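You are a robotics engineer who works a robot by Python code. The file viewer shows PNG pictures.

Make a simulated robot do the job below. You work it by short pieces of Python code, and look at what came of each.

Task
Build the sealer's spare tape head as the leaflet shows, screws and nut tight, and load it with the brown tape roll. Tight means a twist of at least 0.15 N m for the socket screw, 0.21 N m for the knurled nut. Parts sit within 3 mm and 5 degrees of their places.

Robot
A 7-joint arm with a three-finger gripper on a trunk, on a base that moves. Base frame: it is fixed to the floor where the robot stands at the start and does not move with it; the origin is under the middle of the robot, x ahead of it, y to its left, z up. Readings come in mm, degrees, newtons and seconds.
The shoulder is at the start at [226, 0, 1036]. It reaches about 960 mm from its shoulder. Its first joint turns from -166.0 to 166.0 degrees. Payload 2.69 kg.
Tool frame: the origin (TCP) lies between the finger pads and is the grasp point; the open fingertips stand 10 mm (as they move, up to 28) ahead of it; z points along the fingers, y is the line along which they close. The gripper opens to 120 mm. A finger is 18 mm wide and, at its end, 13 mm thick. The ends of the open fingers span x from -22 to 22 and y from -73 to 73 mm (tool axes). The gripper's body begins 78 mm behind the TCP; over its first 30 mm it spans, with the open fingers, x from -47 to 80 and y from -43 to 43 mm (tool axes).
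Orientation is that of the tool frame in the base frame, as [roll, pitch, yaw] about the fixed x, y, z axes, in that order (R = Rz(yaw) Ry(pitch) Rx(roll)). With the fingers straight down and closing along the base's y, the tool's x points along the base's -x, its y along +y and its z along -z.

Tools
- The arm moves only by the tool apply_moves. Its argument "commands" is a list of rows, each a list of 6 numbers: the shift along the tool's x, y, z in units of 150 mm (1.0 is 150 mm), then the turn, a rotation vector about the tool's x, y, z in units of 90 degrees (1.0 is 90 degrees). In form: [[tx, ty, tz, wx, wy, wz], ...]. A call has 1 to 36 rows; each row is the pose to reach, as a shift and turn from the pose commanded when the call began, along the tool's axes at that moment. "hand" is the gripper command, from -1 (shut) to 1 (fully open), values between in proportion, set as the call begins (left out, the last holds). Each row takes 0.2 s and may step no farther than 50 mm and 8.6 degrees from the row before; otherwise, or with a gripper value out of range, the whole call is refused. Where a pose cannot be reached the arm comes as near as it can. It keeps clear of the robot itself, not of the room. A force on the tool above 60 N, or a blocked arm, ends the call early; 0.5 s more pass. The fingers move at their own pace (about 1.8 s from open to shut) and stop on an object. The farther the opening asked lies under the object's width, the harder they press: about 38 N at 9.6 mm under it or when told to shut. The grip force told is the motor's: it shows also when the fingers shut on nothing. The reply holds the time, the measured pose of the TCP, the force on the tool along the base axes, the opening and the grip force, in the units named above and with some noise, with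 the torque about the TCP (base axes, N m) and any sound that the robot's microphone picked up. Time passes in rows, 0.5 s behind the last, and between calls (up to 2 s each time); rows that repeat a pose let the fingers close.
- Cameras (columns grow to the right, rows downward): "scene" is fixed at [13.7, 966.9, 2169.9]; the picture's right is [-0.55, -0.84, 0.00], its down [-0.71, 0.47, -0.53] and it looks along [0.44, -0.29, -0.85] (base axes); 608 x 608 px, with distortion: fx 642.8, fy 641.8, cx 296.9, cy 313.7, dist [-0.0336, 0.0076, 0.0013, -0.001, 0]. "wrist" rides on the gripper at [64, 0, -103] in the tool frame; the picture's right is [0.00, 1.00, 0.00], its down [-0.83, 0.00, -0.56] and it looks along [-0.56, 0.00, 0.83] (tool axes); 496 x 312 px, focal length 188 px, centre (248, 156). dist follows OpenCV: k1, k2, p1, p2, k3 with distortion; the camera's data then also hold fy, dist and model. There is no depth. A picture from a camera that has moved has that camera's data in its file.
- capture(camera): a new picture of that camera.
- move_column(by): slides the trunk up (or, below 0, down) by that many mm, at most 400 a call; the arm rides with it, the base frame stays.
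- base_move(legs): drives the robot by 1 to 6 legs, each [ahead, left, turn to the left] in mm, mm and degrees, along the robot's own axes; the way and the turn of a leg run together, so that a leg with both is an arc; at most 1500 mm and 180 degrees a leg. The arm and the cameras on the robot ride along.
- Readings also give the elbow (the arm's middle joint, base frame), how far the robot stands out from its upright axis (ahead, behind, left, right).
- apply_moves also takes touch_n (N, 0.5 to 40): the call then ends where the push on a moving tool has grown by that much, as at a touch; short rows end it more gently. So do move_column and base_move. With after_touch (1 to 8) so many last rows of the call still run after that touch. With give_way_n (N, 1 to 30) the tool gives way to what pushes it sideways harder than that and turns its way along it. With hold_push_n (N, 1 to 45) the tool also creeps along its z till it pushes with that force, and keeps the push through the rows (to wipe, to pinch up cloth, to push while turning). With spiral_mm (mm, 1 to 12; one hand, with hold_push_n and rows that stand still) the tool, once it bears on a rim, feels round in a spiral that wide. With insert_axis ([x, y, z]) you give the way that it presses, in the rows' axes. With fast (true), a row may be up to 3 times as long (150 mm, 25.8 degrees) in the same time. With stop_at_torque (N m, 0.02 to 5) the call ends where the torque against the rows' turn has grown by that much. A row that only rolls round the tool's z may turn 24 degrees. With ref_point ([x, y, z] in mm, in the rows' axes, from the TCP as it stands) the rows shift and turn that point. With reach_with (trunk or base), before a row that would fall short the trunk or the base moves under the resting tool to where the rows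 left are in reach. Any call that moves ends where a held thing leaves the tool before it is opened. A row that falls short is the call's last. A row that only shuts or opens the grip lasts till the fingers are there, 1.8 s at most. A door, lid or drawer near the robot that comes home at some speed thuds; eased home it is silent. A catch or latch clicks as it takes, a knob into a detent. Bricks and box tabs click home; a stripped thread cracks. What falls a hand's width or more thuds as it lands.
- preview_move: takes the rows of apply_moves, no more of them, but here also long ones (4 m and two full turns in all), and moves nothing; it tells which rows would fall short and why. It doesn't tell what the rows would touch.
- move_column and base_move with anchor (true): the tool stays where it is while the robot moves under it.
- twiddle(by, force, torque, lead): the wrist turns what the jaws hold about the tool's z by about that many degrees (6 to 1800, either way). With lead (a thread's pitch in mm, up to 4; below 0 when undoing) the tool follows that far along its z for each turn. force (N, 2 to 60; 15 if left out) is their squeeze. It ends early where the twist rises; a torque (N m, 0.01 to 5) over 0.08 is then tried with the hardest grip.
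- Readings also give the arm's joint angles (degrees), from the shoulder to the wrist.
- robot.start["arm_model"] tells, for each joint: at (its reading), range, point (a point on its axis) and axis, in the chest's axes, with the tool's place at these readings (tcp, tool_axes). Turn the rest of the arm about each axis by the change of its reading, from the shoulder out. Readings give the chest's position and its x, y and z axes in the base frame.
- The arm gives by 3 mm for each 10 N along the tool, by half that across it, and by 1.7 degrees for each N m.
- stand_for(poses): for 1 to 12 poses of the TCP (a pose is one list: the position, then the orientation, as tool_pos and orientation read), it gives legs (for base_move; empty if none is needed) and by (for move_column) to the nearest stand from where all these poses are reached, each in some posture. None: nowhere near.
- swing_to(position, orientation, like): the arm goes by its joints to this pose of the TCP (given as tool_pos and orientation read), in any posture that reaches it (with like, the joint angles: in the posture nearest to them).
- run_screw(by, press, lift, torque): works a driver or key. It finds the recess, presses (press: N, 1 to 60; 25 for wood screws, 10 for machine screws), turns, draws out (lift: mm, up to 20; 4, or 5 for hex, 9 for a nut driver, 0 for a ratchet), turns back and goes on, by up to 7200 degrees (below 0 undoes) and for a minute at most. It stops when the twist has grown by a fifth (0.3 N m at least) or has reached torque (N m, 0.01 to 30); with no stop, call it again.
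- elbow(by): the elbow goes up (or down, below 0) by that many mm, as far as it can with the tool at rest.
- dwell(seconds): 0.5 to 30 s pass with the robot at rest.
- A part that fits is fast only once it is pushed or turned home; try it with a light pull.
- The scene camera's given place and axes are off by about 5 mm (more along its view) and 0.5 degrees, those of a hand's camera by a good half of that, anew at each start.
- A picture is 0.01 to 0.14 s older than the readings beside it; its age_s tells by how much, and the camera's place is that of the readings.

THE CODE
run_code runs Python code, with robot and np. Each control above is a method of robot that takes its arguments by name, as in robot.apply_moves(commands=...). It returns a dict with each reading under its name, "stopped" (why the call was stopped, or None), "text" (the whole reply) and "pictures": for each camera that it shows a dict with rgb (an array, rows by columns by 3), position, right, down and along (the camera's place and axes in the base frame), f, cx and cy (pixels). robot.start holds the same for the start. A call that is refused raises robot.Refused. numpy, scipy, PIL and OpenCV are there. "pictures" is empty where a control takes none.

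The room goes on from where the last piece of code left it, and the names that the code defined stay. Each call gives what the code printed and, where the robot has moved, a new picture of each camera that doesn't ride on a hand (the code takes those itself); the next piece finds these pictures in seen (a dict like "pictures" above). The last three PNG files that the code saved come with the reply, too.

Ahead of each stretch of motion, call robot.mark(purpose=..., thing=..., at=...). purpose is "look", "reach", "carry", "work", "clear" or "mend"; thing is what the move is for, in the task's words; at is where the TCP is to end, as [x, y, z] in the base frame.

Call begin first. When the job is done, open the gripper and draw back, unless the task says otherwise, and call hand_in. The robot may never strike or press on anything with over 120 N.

Request:
begin()

```text
The code runs in /workdir/runs/start0.
time_s: 0.0
tool_pos: [541.6, -10.2, 1087.0]
orientation: [-180.0, 0.0, 179.9]
contact_force: [-0.5, -0.3, 0.0]
wrist_torque: [0.01, 0.02, -0.03]
grip_width: 119.9
grip_force: 0.0
joint angles: [68.2, 109.8, -51.9, 118.9, -52.1, 110.1, -115.4]
elbow: [373.1, -295.9, 1179.3]
trunk travel left (down, up): [-613.0, 0.0]
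robot x, y, heading: [-5.7, -0.2, 0.3]
stands out: [590.0, 306.0, 306.0, 363.0]
chest position: [125.7, 0.4, 1036.2]
chest axes: [[1.0, 0.0, 0.0], [0.0, 1.0, 0.0], [0.0, 0.0, 1.0]]
at 0 s; pictures: scene
```

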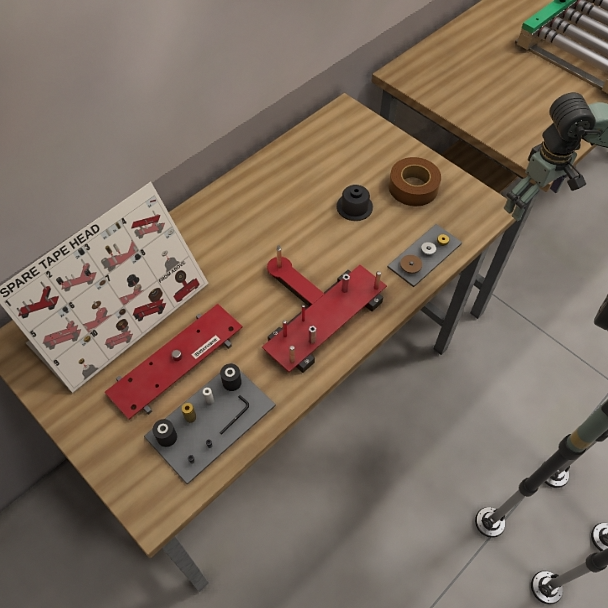

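```python
import json
from PIL import Image
s=robot.start
for k,v in s.items():
    if k not in('pictures',): print(k, v)
p=s['pictures']['scene']
print({k:v for k,v in p.items() if k!='rgb'})
im=Image.fromarray(p['rgb'])
im.crop((0,170,220,400)).resize((1320,1380),Image.LANCZOS).save('a.png')
im.crop((90,140,480,500)).resize((1560,1440),Image.LANCZOS).save('b.png')
w=robot.capture(camera='wrist')
print(w.keys())
p=w['pictures']['wrist']
print({k:v for k,v in p.items() if k!='rgb'})
Image.fromarray(p['rgb']).resize((992,624),Image.LANCZOS).save('c.png')
```

```text
stopped None
text time_s: 0.0
tool_pos: [541.6, -10.2, 1087.0]
orientation: [-180.0, 0.0, 179.9]
contact_force: [-0.5, -0.3, 0.0]
wrist_torque: [0.01, 0.02, -0.03]
grip_width: 119.9
grip_force: 0.0
joint angles: [68.2, 109.8, -51.9, 118.9, -52.1, 110.1, -115.4]
elbow: [373.1, -295.9, 1179.3]
trunk travel left (down, up): [-613.0, 0.0]
robot x, y, heading: [-5.7, -0.2, 0.3]
stands out: [590.0, 306.0, 306.0, 363.0]
chest position: [125.7, 0.4, 1036.2]
chest axes: [[1.0, 0.0, 0.0], [0.0, 1.0, 0.0], [0.0, 0.0, 1.0]]
time_s 0.0
tool_pos [541.6, -10.2, 1087.0]
orientation [-180.0, 0.0, 179.9]
contact_force [-0.5, -0.3, 0.0]
wrist_torque [0.01, 0.02, -0.03]
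grip_width 119.9
grip_force 0.0
joint angles [68.2, 109.8, -51.9, 118.9, -52.1, 110.1, -115.4]
elbow [373.1, -295.9, 1179.3]
trunk travel left (down, up) [-613.0, 0.0]
robot x, y, heading [-5.7, -0.2, 0.3]
stands out [590.0, 306.0, 306.0, 363.0]
chest position [125.7, 0.4, 1036.2]
chest axes [[1.0, 0.0, 0.0], [0.0, 1.0, 0.0], [0.0, 0.0, 1.0]]
arm_model {'at': [68.17, 109.8, -51.9, 118.94, -52.05, 110.13, -115.35], 'range': [[-164.0, 164.0], [-66.0, 124.0], [-147.0, 147.0], [2.0, 147.0], [-164.0, 164.0], [-115.0, 115.0], [-172.0, 172.0]], 'point': [[100.0, 0.0, 100.0], [100.0, 0.0, 0.0], [137.8, -94.3, 36.6], [249.0, -297.3, 142.5], [317.2, -218.2, 202.5], [415.7, -10.5, 286.7], [415.7, -10.5, 216.7]], 'axis': [[0.0, 0.0, -1.0], [-0.9283, -0.3718, 0.0], [0.3498, -0.8734, 0.3388], [-0.6719, 0.0181, 0.7404], [0.4021, 0.8485, 0.3441], [-0.9037, 0.4282, 0.0], [0.0, 0.0, -1.0]], 'slides': [False, False, False, False, False, False, False], 'tcp': [415.7, -10.5, 51.3], 'tool_axes': [[-1.0, 0.0, 0.0], [0.0, 1.0, 0.0], [0.0, 0.0, -1.0]]}
{'position': array([  13.7,  966.9, 2169.9]), 'right': array([-0.55  , -0.8352,  0.    ]), 'down': array([-0.7096,  0.4673, -0.5273]), 'along': array([ 0.4404, -0.29  , -0.8497]), 'f': 642.8, 'cx': 296.9, 'cy': 313.7, 'fy': 641.8, 'dist': array([-0.0336,  0.0076,  0.0013, -0.001 ,  0.    ]), 'model': 'radial', 'age_s': 0.112}
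dict_keys(['stopped', 'text', 'taken', 'pictures'])
{'position': array([ 476. ,  -10.7, 1191.7]), 'right': array([-4.8e-03,  1.0e+00, -9.0e-04]), 'down': array([0.8311, 0.0044, 0.556 ]), 'along': array([ 0.5561,  0.0019, -0.8311]), 'f': 187.6, 'cx': 248.0, 'cy': 156.0, 'age_s': 0.139}
at 0 s; pictures: a.png, b.png, c.png
```

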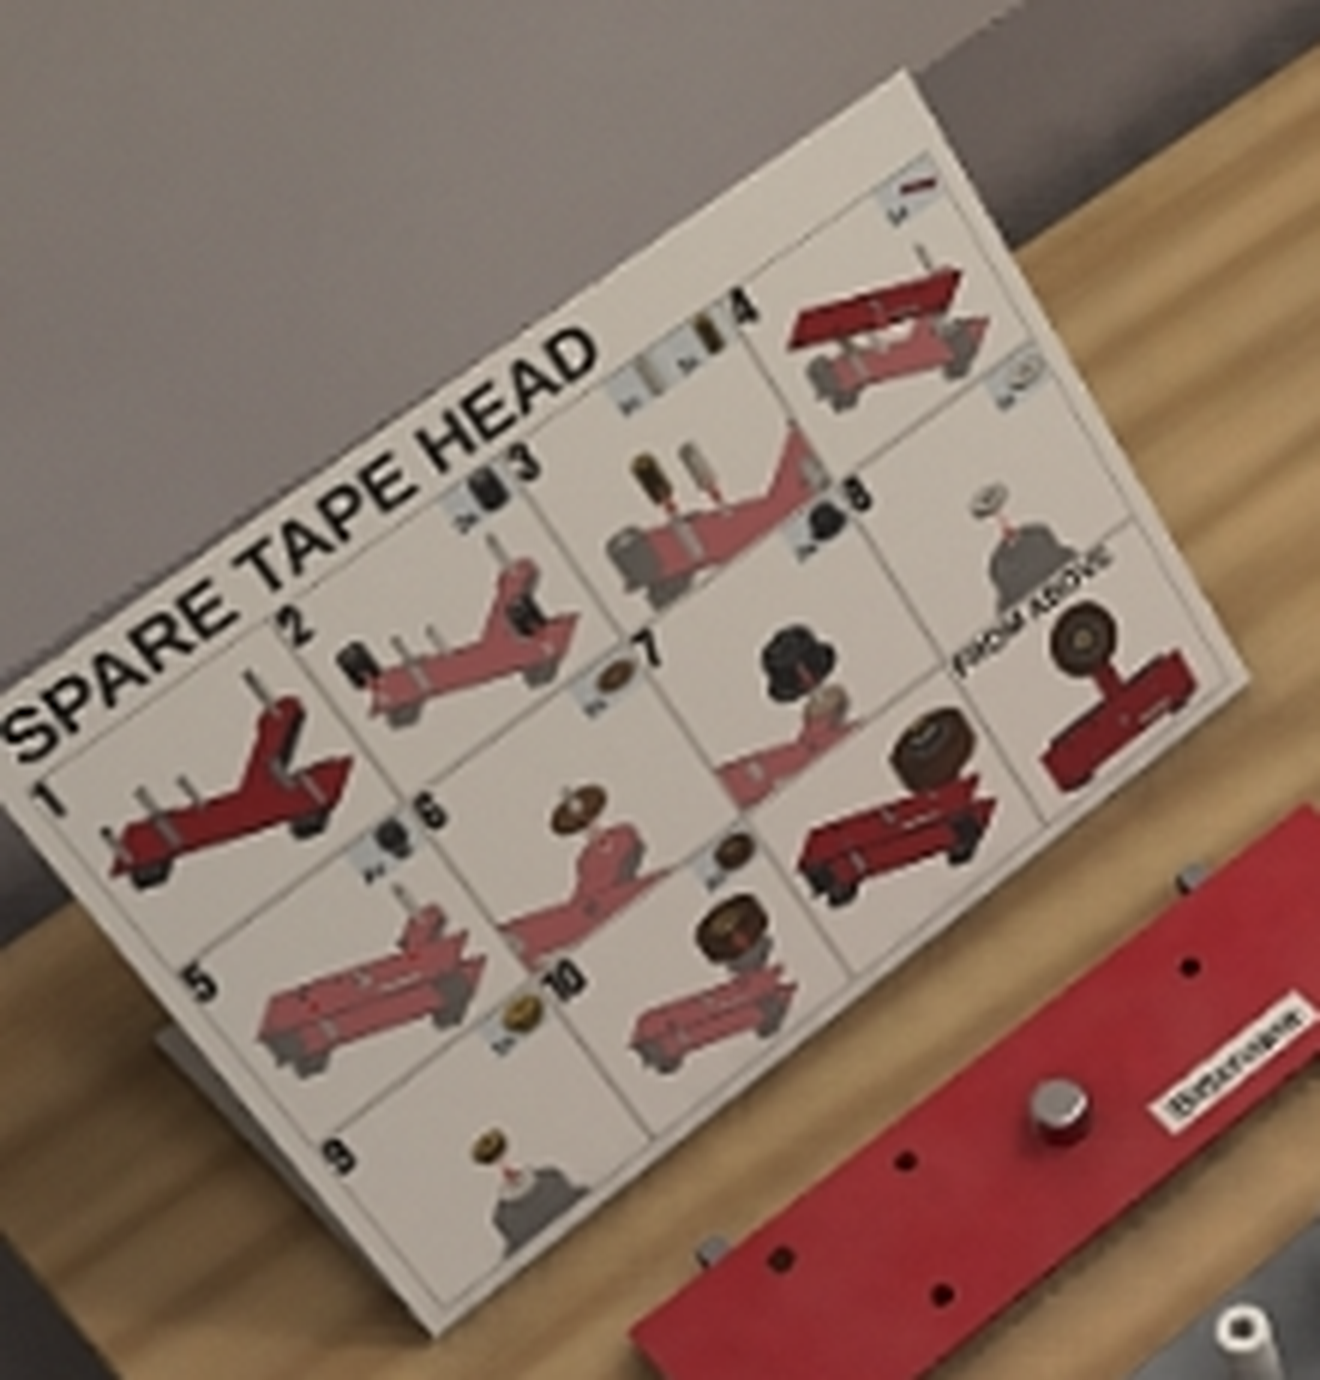

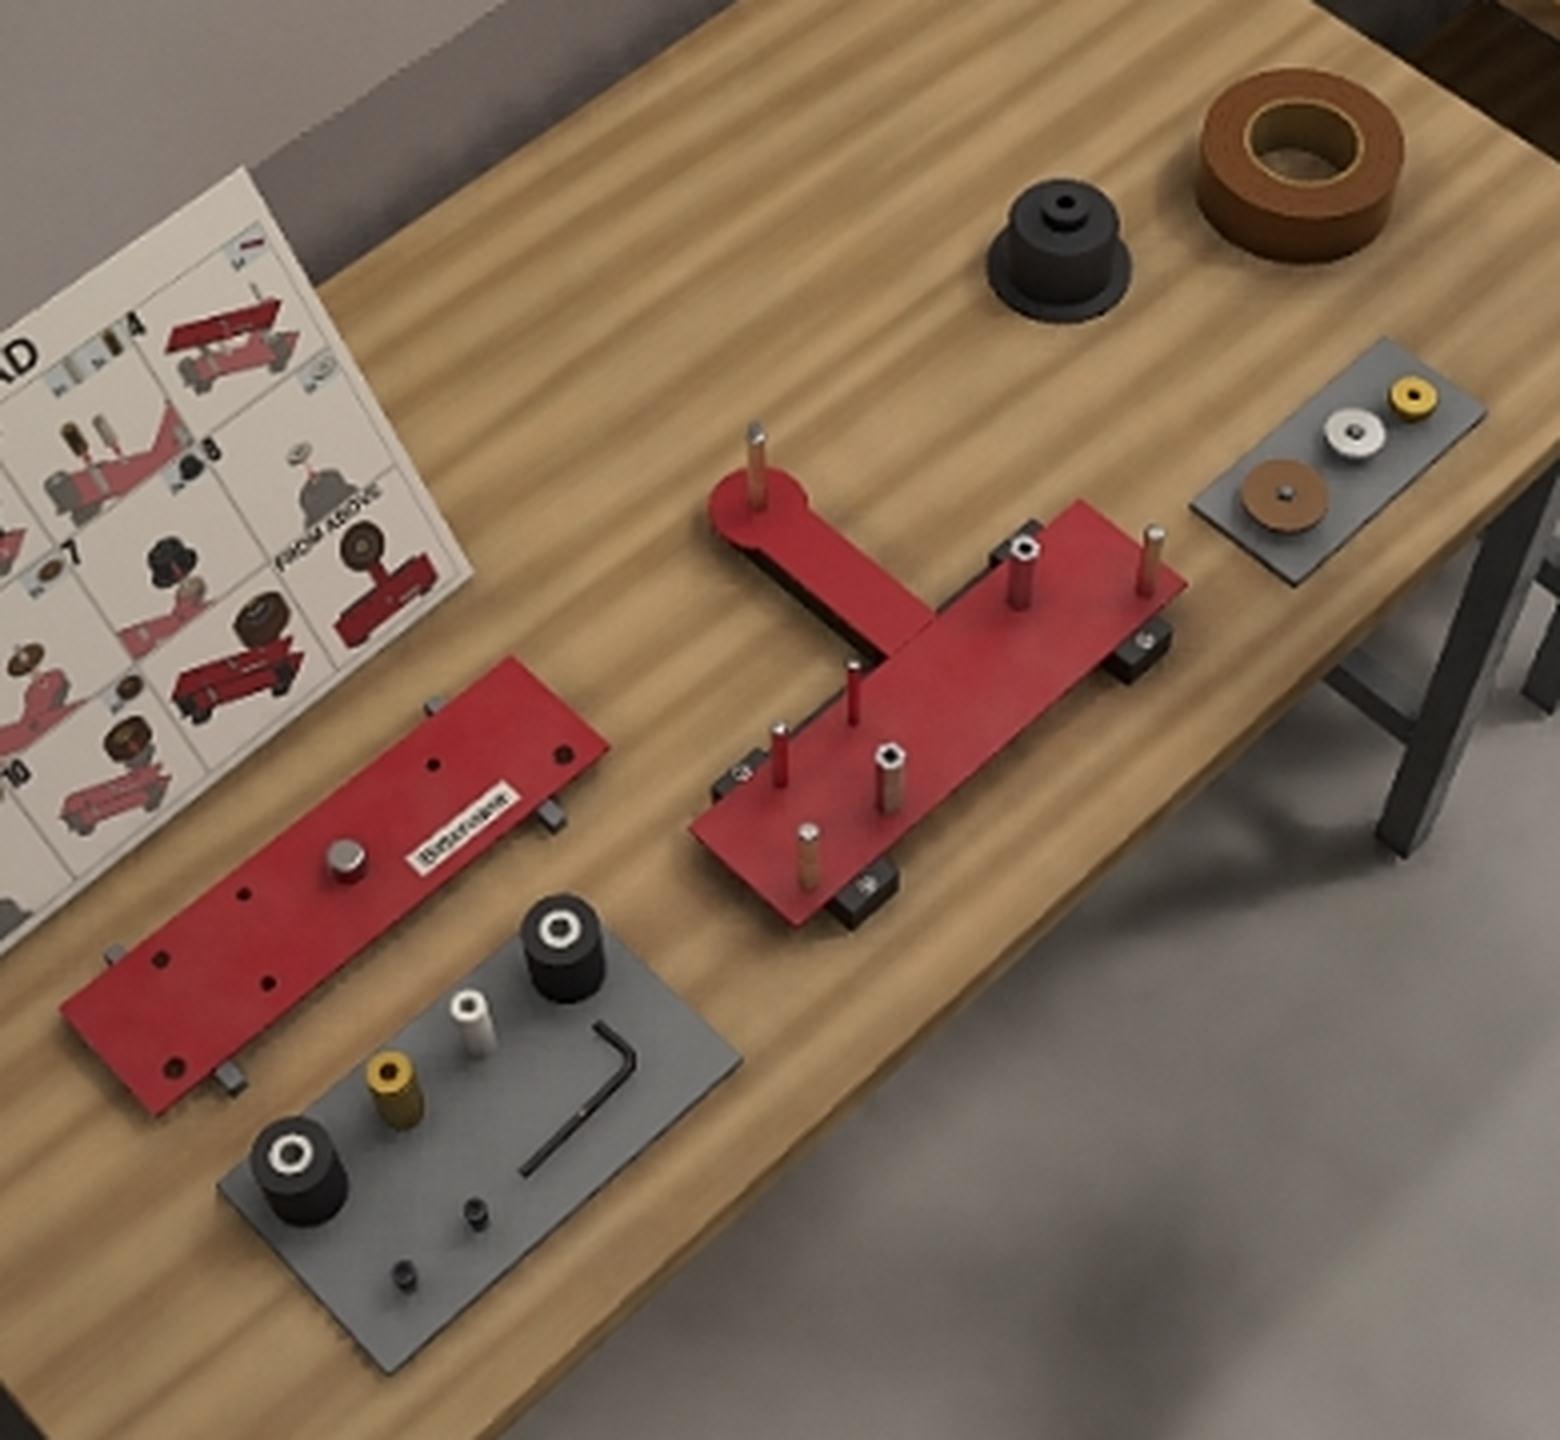

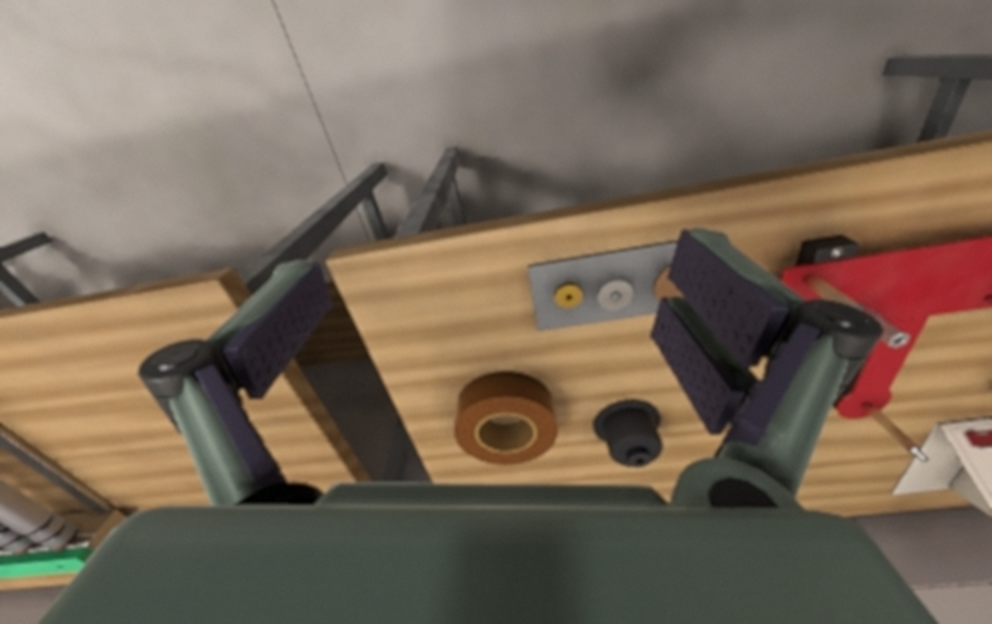

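```python
import cv2
from scipy.spatial.transform import Rotation as Rot
def cap(cam,n=1):
    ps=[robot.capture(camera=cam)['pictures'][cam] for _ in range(n)]
    p=dict(ps[-1]); p['rgb']=np.mean([q['rgb'].astype(float) for q in ps],0)
    for k in ('position','right','down','along'): p[k]=np.mean([q[k] for q in ps],0)
    return p
S0=cap('scene',16); W0=cap('wrist',8)
def save(a,name): Image.fromarray(np.clip(a,0,255).astype(np.uint8)).save(name)
src=np.float32([[-8,301],[151,181.5],[208,283.5],[73,392.5]])
dst=np.float32([[0,0],[1800,0],[1800,1300],[0,1300]])
H=cv2.getPerspectiveTransform(src,dst)
r=cv2.warpPerspective(S0['rgb'].astype(np.float32),H,(1800,1300),flags=cv2.INTER_LANCZOS4)
save(r*1.2,'a.png')
print(robot.capture(camera='scene')['text'])
```

```text
taken
at 0 s; pictures: a.png
```

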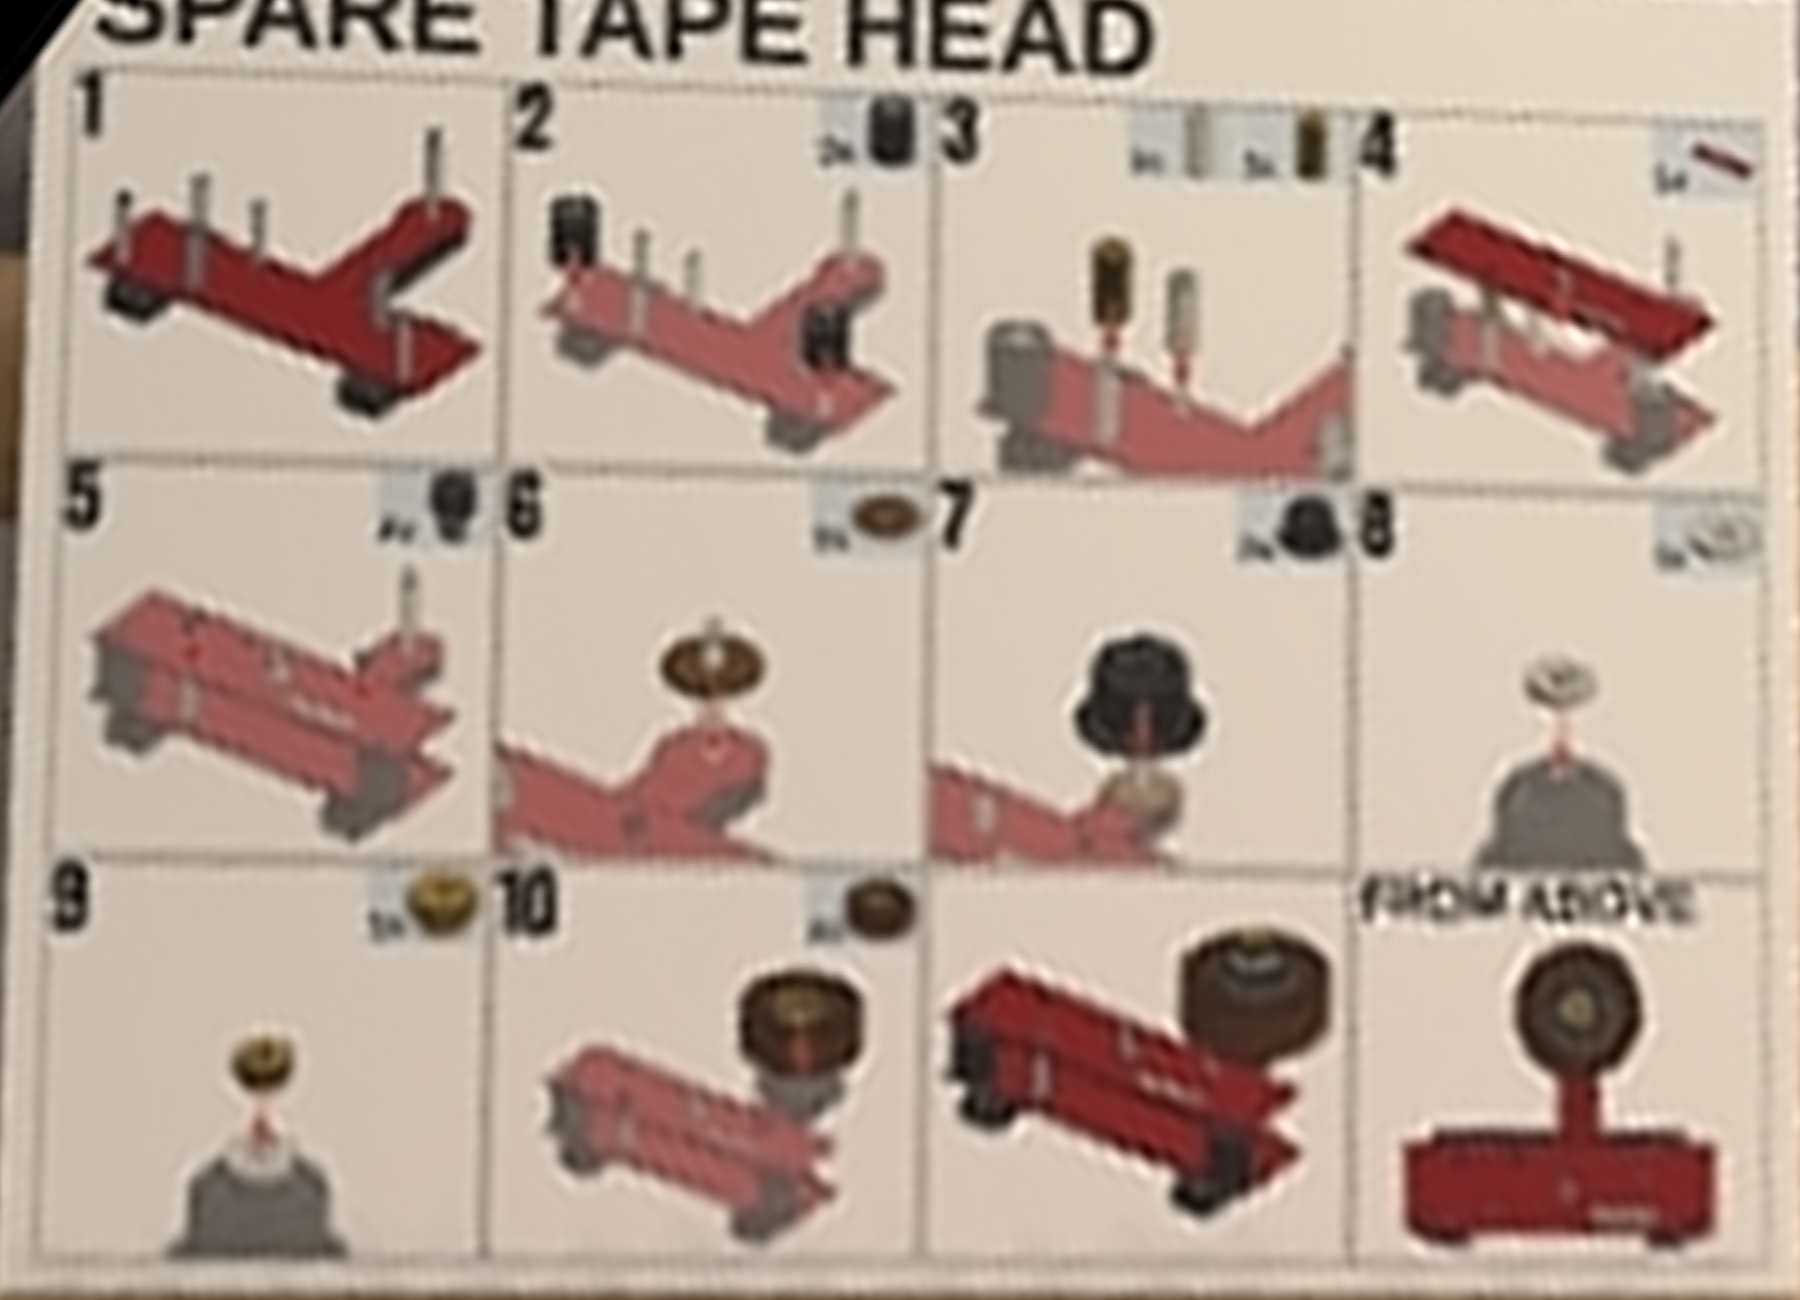

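```python
def ray(p,uv):
    u,v=uv
    if 'dist' in p:
        K=np.array([[p['f'],0,p['cx']],[0,p['fy'],p['cy']],[0,0,1]])
        x,y=cv2.undistortPoints(np.array([[[u,v]]],float),K,np.array(p['dist']))[0,0]
    else: x,y=(u-p['cx'])/p['f'],(v-p['cy'])/p['f']
    d=np.array(p['along'])+x*np.array(p['right'])+y*np.array(p['down'])
    return np.array(p['position'],float),d/np.linalg.norm(d)
def proj(p,X):
    X=np.atleast_2d(np.array(X,float))-p['position']
    c=np.stack([X@p['right'],X@p['down'],X@p['along']],1)
    if 'dist' in p:
        K=np.array([[p['f'],0,p['cx']],[0,p['fy'],p['cy']],[0,0,1]])
        return cv2.projectPoints(c,np.zeros(3),np.zeros(3),K,np.array(p['dist']))[0][:,0].squeeze()
    return (c[:,:2]/c[:,2:]*p['f']+[p['cx'],p['cy']]).squeeze()
def onz(p,uv,z):
    o,d=ray(p,uv); return o+d*(z-o[2])/d[2]
def tri(*obs):
    A=np.zeros((3,3));b=np.zeros(3);rs=[ray(p,uv) for p,uv in obs]
    for o,d in rs:
        M=np.eye(3)-np.outer(d,d);A+=M;b+=M@o
    X=np.linalg.solve(A,b)
    return X,[round(float(np.linalg.norm(np.cross(X-o,d))),2) for o,d in rs]
from PIL import ImageDraw
def zoom(p,box,k,name,pts=None,gain=1.0,step=10,gamma=1.0):
    x0,y0,x1,y1=box
    a=p['rgb'].astype(np.float32)
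    M=np.float32([[1/k,0,x0],[0,1/k,y0]])
    r=cv2.warpAffine(a,M,(int((x1-x0)*k),int((y1-y0)*k)),flags=cv2.INTER_CUBIC|cv2.WARP_INVERSE_MAP)
    r=255*(np.clip(r*gain,0,255)/255)**gamma
    im=Image.fromarray(r.astype(np.uint8));d=ImageDraw.Draw(im)
    for x in range(int(np.ceil(x0/step))*step,int(x1),step):
        d.line([((x-x0)*k,0),((x-x0)*k,8)],fill=(0,255,255));d.text(((x-x0)*k+2,8),str(x),fill=(0,255,255))
    for y in range(int(np.ceil(y0/step))*step,int(y1),step):
        d.line([(0,(y-y0)*k),(8,(y-y0)*k)],fill=(0,255,255));d.text((10,(y-y0)*k-4),str(y),fill=(0,255,255))
    if pts is not None:
        for u,v in np.atleast_2d(pts):
            X,Y=(u-x0)*k,(v-y0)*k
            d.ellipse([X-1.5,Y-1.5,X+1.5,Y+1.5],fill=(0,255,0))
    if name: im.save(name)
    return im
np.set_printoptions(precision=2,suppress=True,linewidth=150)
zoom(S0,(325,145,475,295),9,'a.png',gain=1.2)
zoom(W0,(210,100,496,260),6,'b.png')
zoom(S0,(135,350,285,490),10,'c.png',gain=1.3)
```

```text
at 0 s; pictures: a.png, b.png, c.png
```

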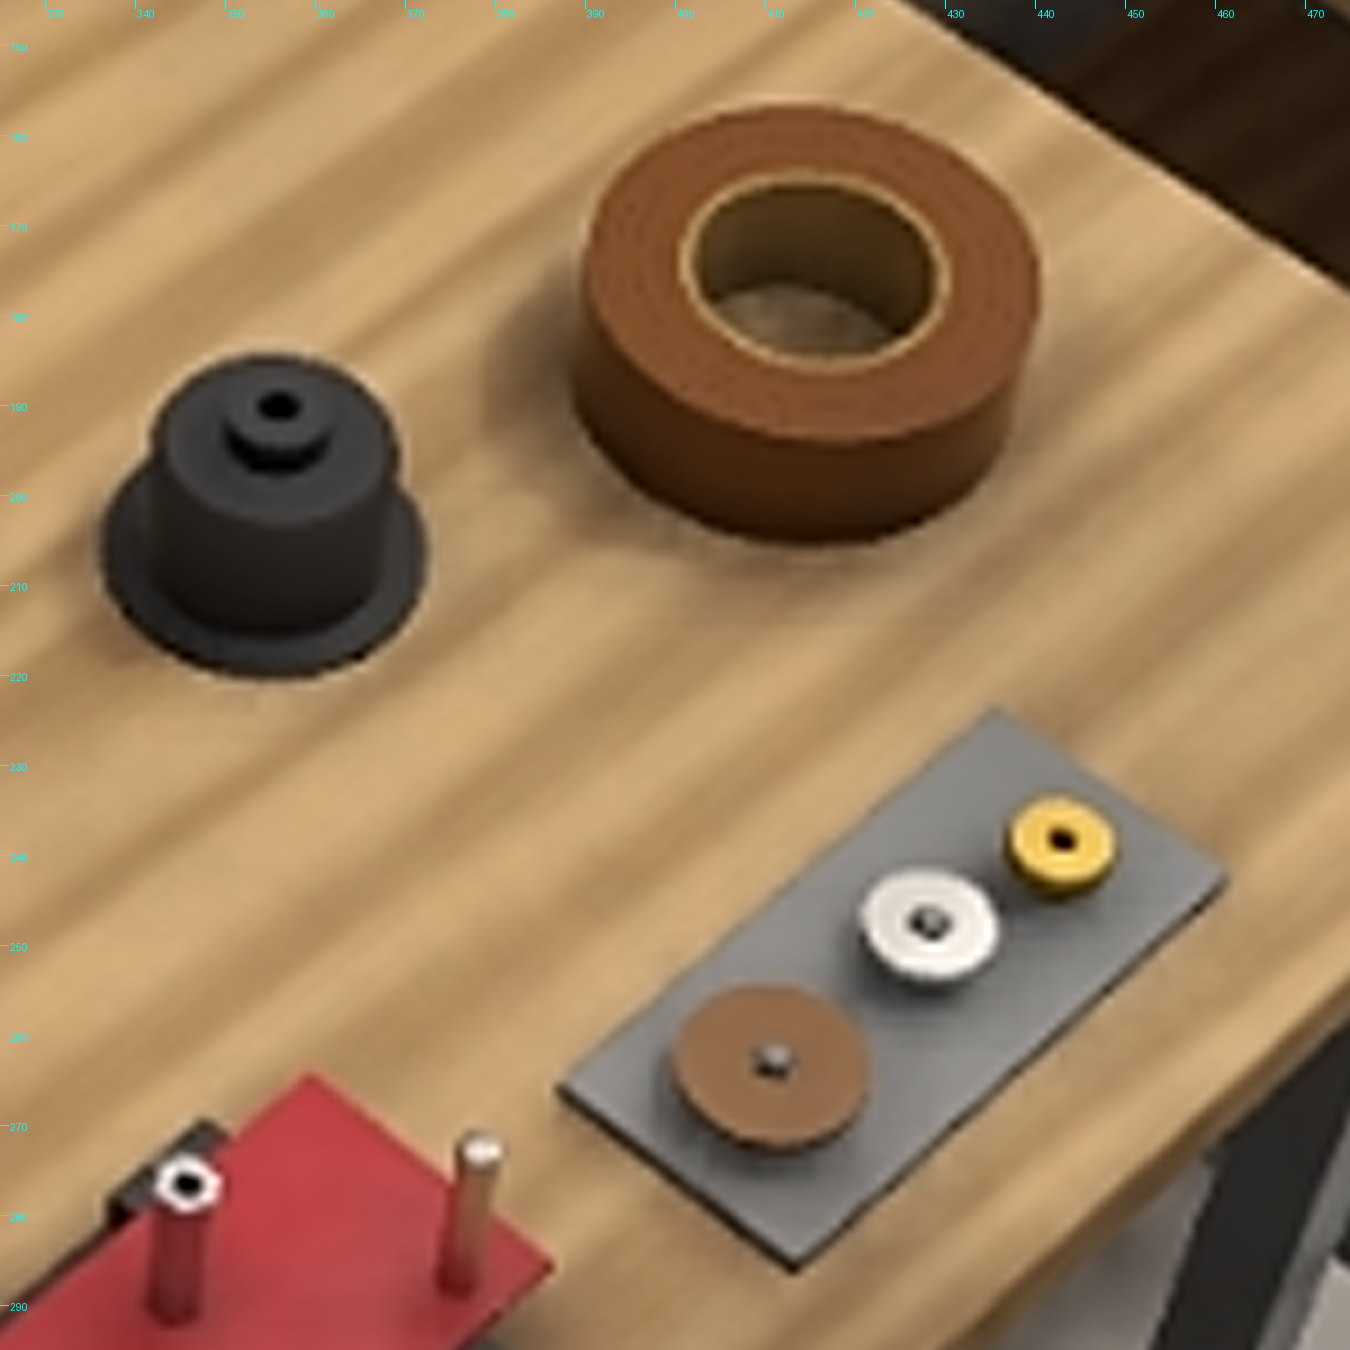

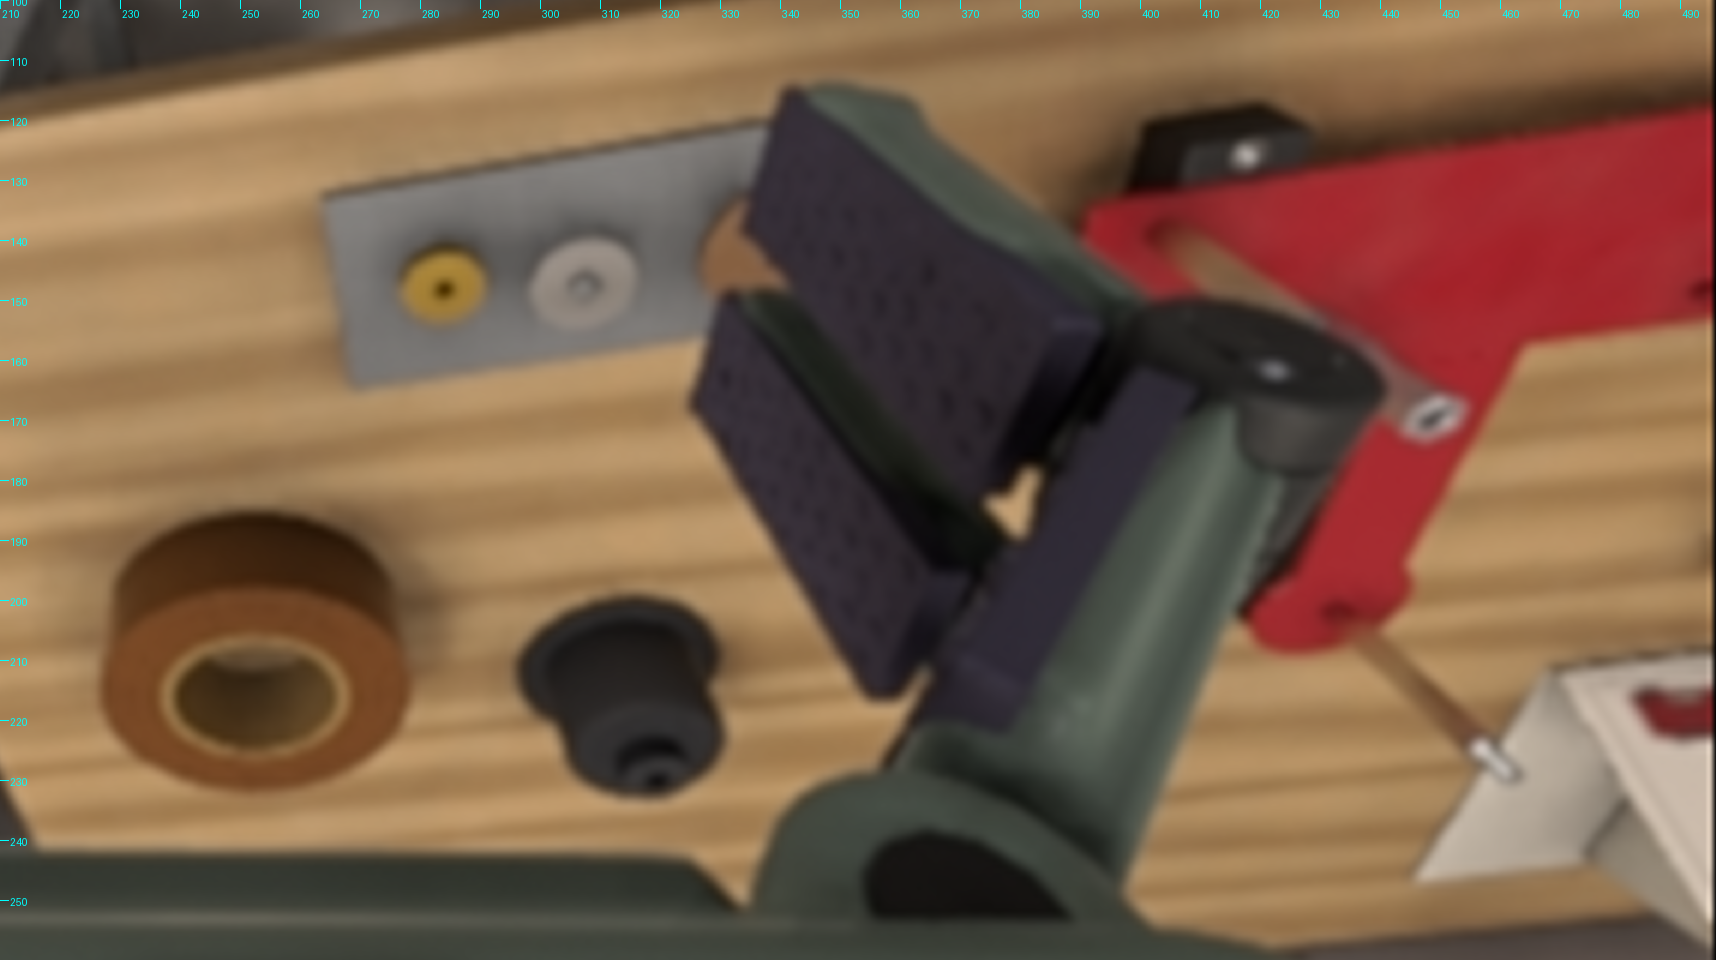

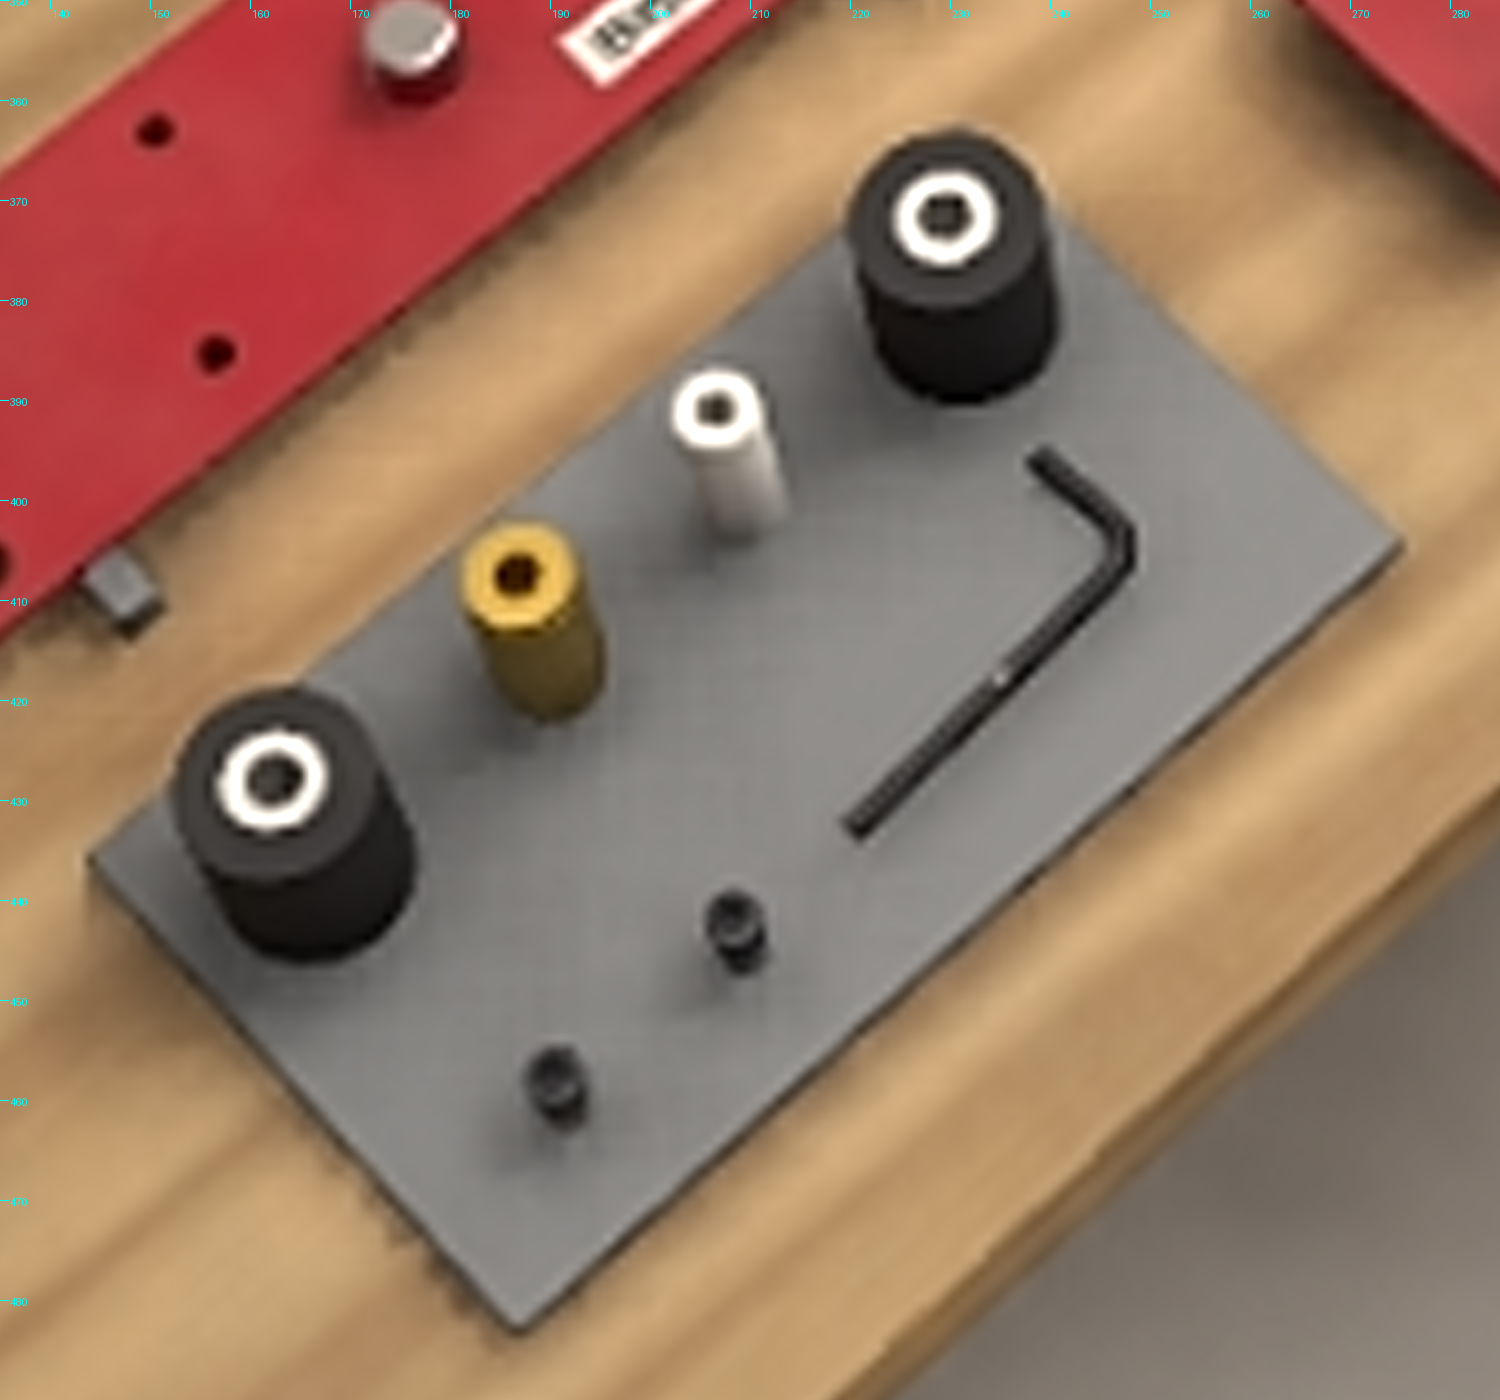

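```python
pairs={'nut':((443,238.2),(284.1,148.1)),'ww':((428.3,247.3),(307.4,147.6)),'tape':((415.4,175.1),(252.5,215.8)),'hub':((356,190),(319.4,230)),
'standR':((345.7,276.4),(448.7,169.4)),'tray1':((461.3,242.4),(263.8,132.2)),'tray2':((435.6,223.4),(268.6,165)),'pinRbase':((375.7,287),(404,139)),'spbase':((279,267),(433,201.6)),'sptop':((278.7,246.5),(461.5,228.7))}
for k,(a,b) in pairs.items(): print(k,*tri((S0,a),(W0,b)))
zoom(S0,(255,235,395,380),10,'a.png',gain=1.2)
zoom(S0,(95,295,255,430),9,'b.png',gain=1.2)
```

```text
nut [684.12  67.35 848.02] [0.9, 0.9]
ww [683.36 117.66 846.09] [1.25, 1.25]
tape [883.65   2.21 868.64] [1.44, 1.44]
hub [918.22 181.66 885.28] [0.4, 0.4]
standR [695.66 377.88 903.76] [1.71, 1.71]
tray1 [655.76  23.62 829.85] [0.83, 0.83]
tray2 [742.28  39.53 831.05] [0.53, 0.53]
pinRbase [657.45 309.97 851.15] [2.28, 2.28]
spbase [843.74 475.64 847.85] [2.84, 2.84]
sptop [844.23 473.5  929.23] [2.0, 2.0]
at 0 s; pictures: a.png, b.png
```

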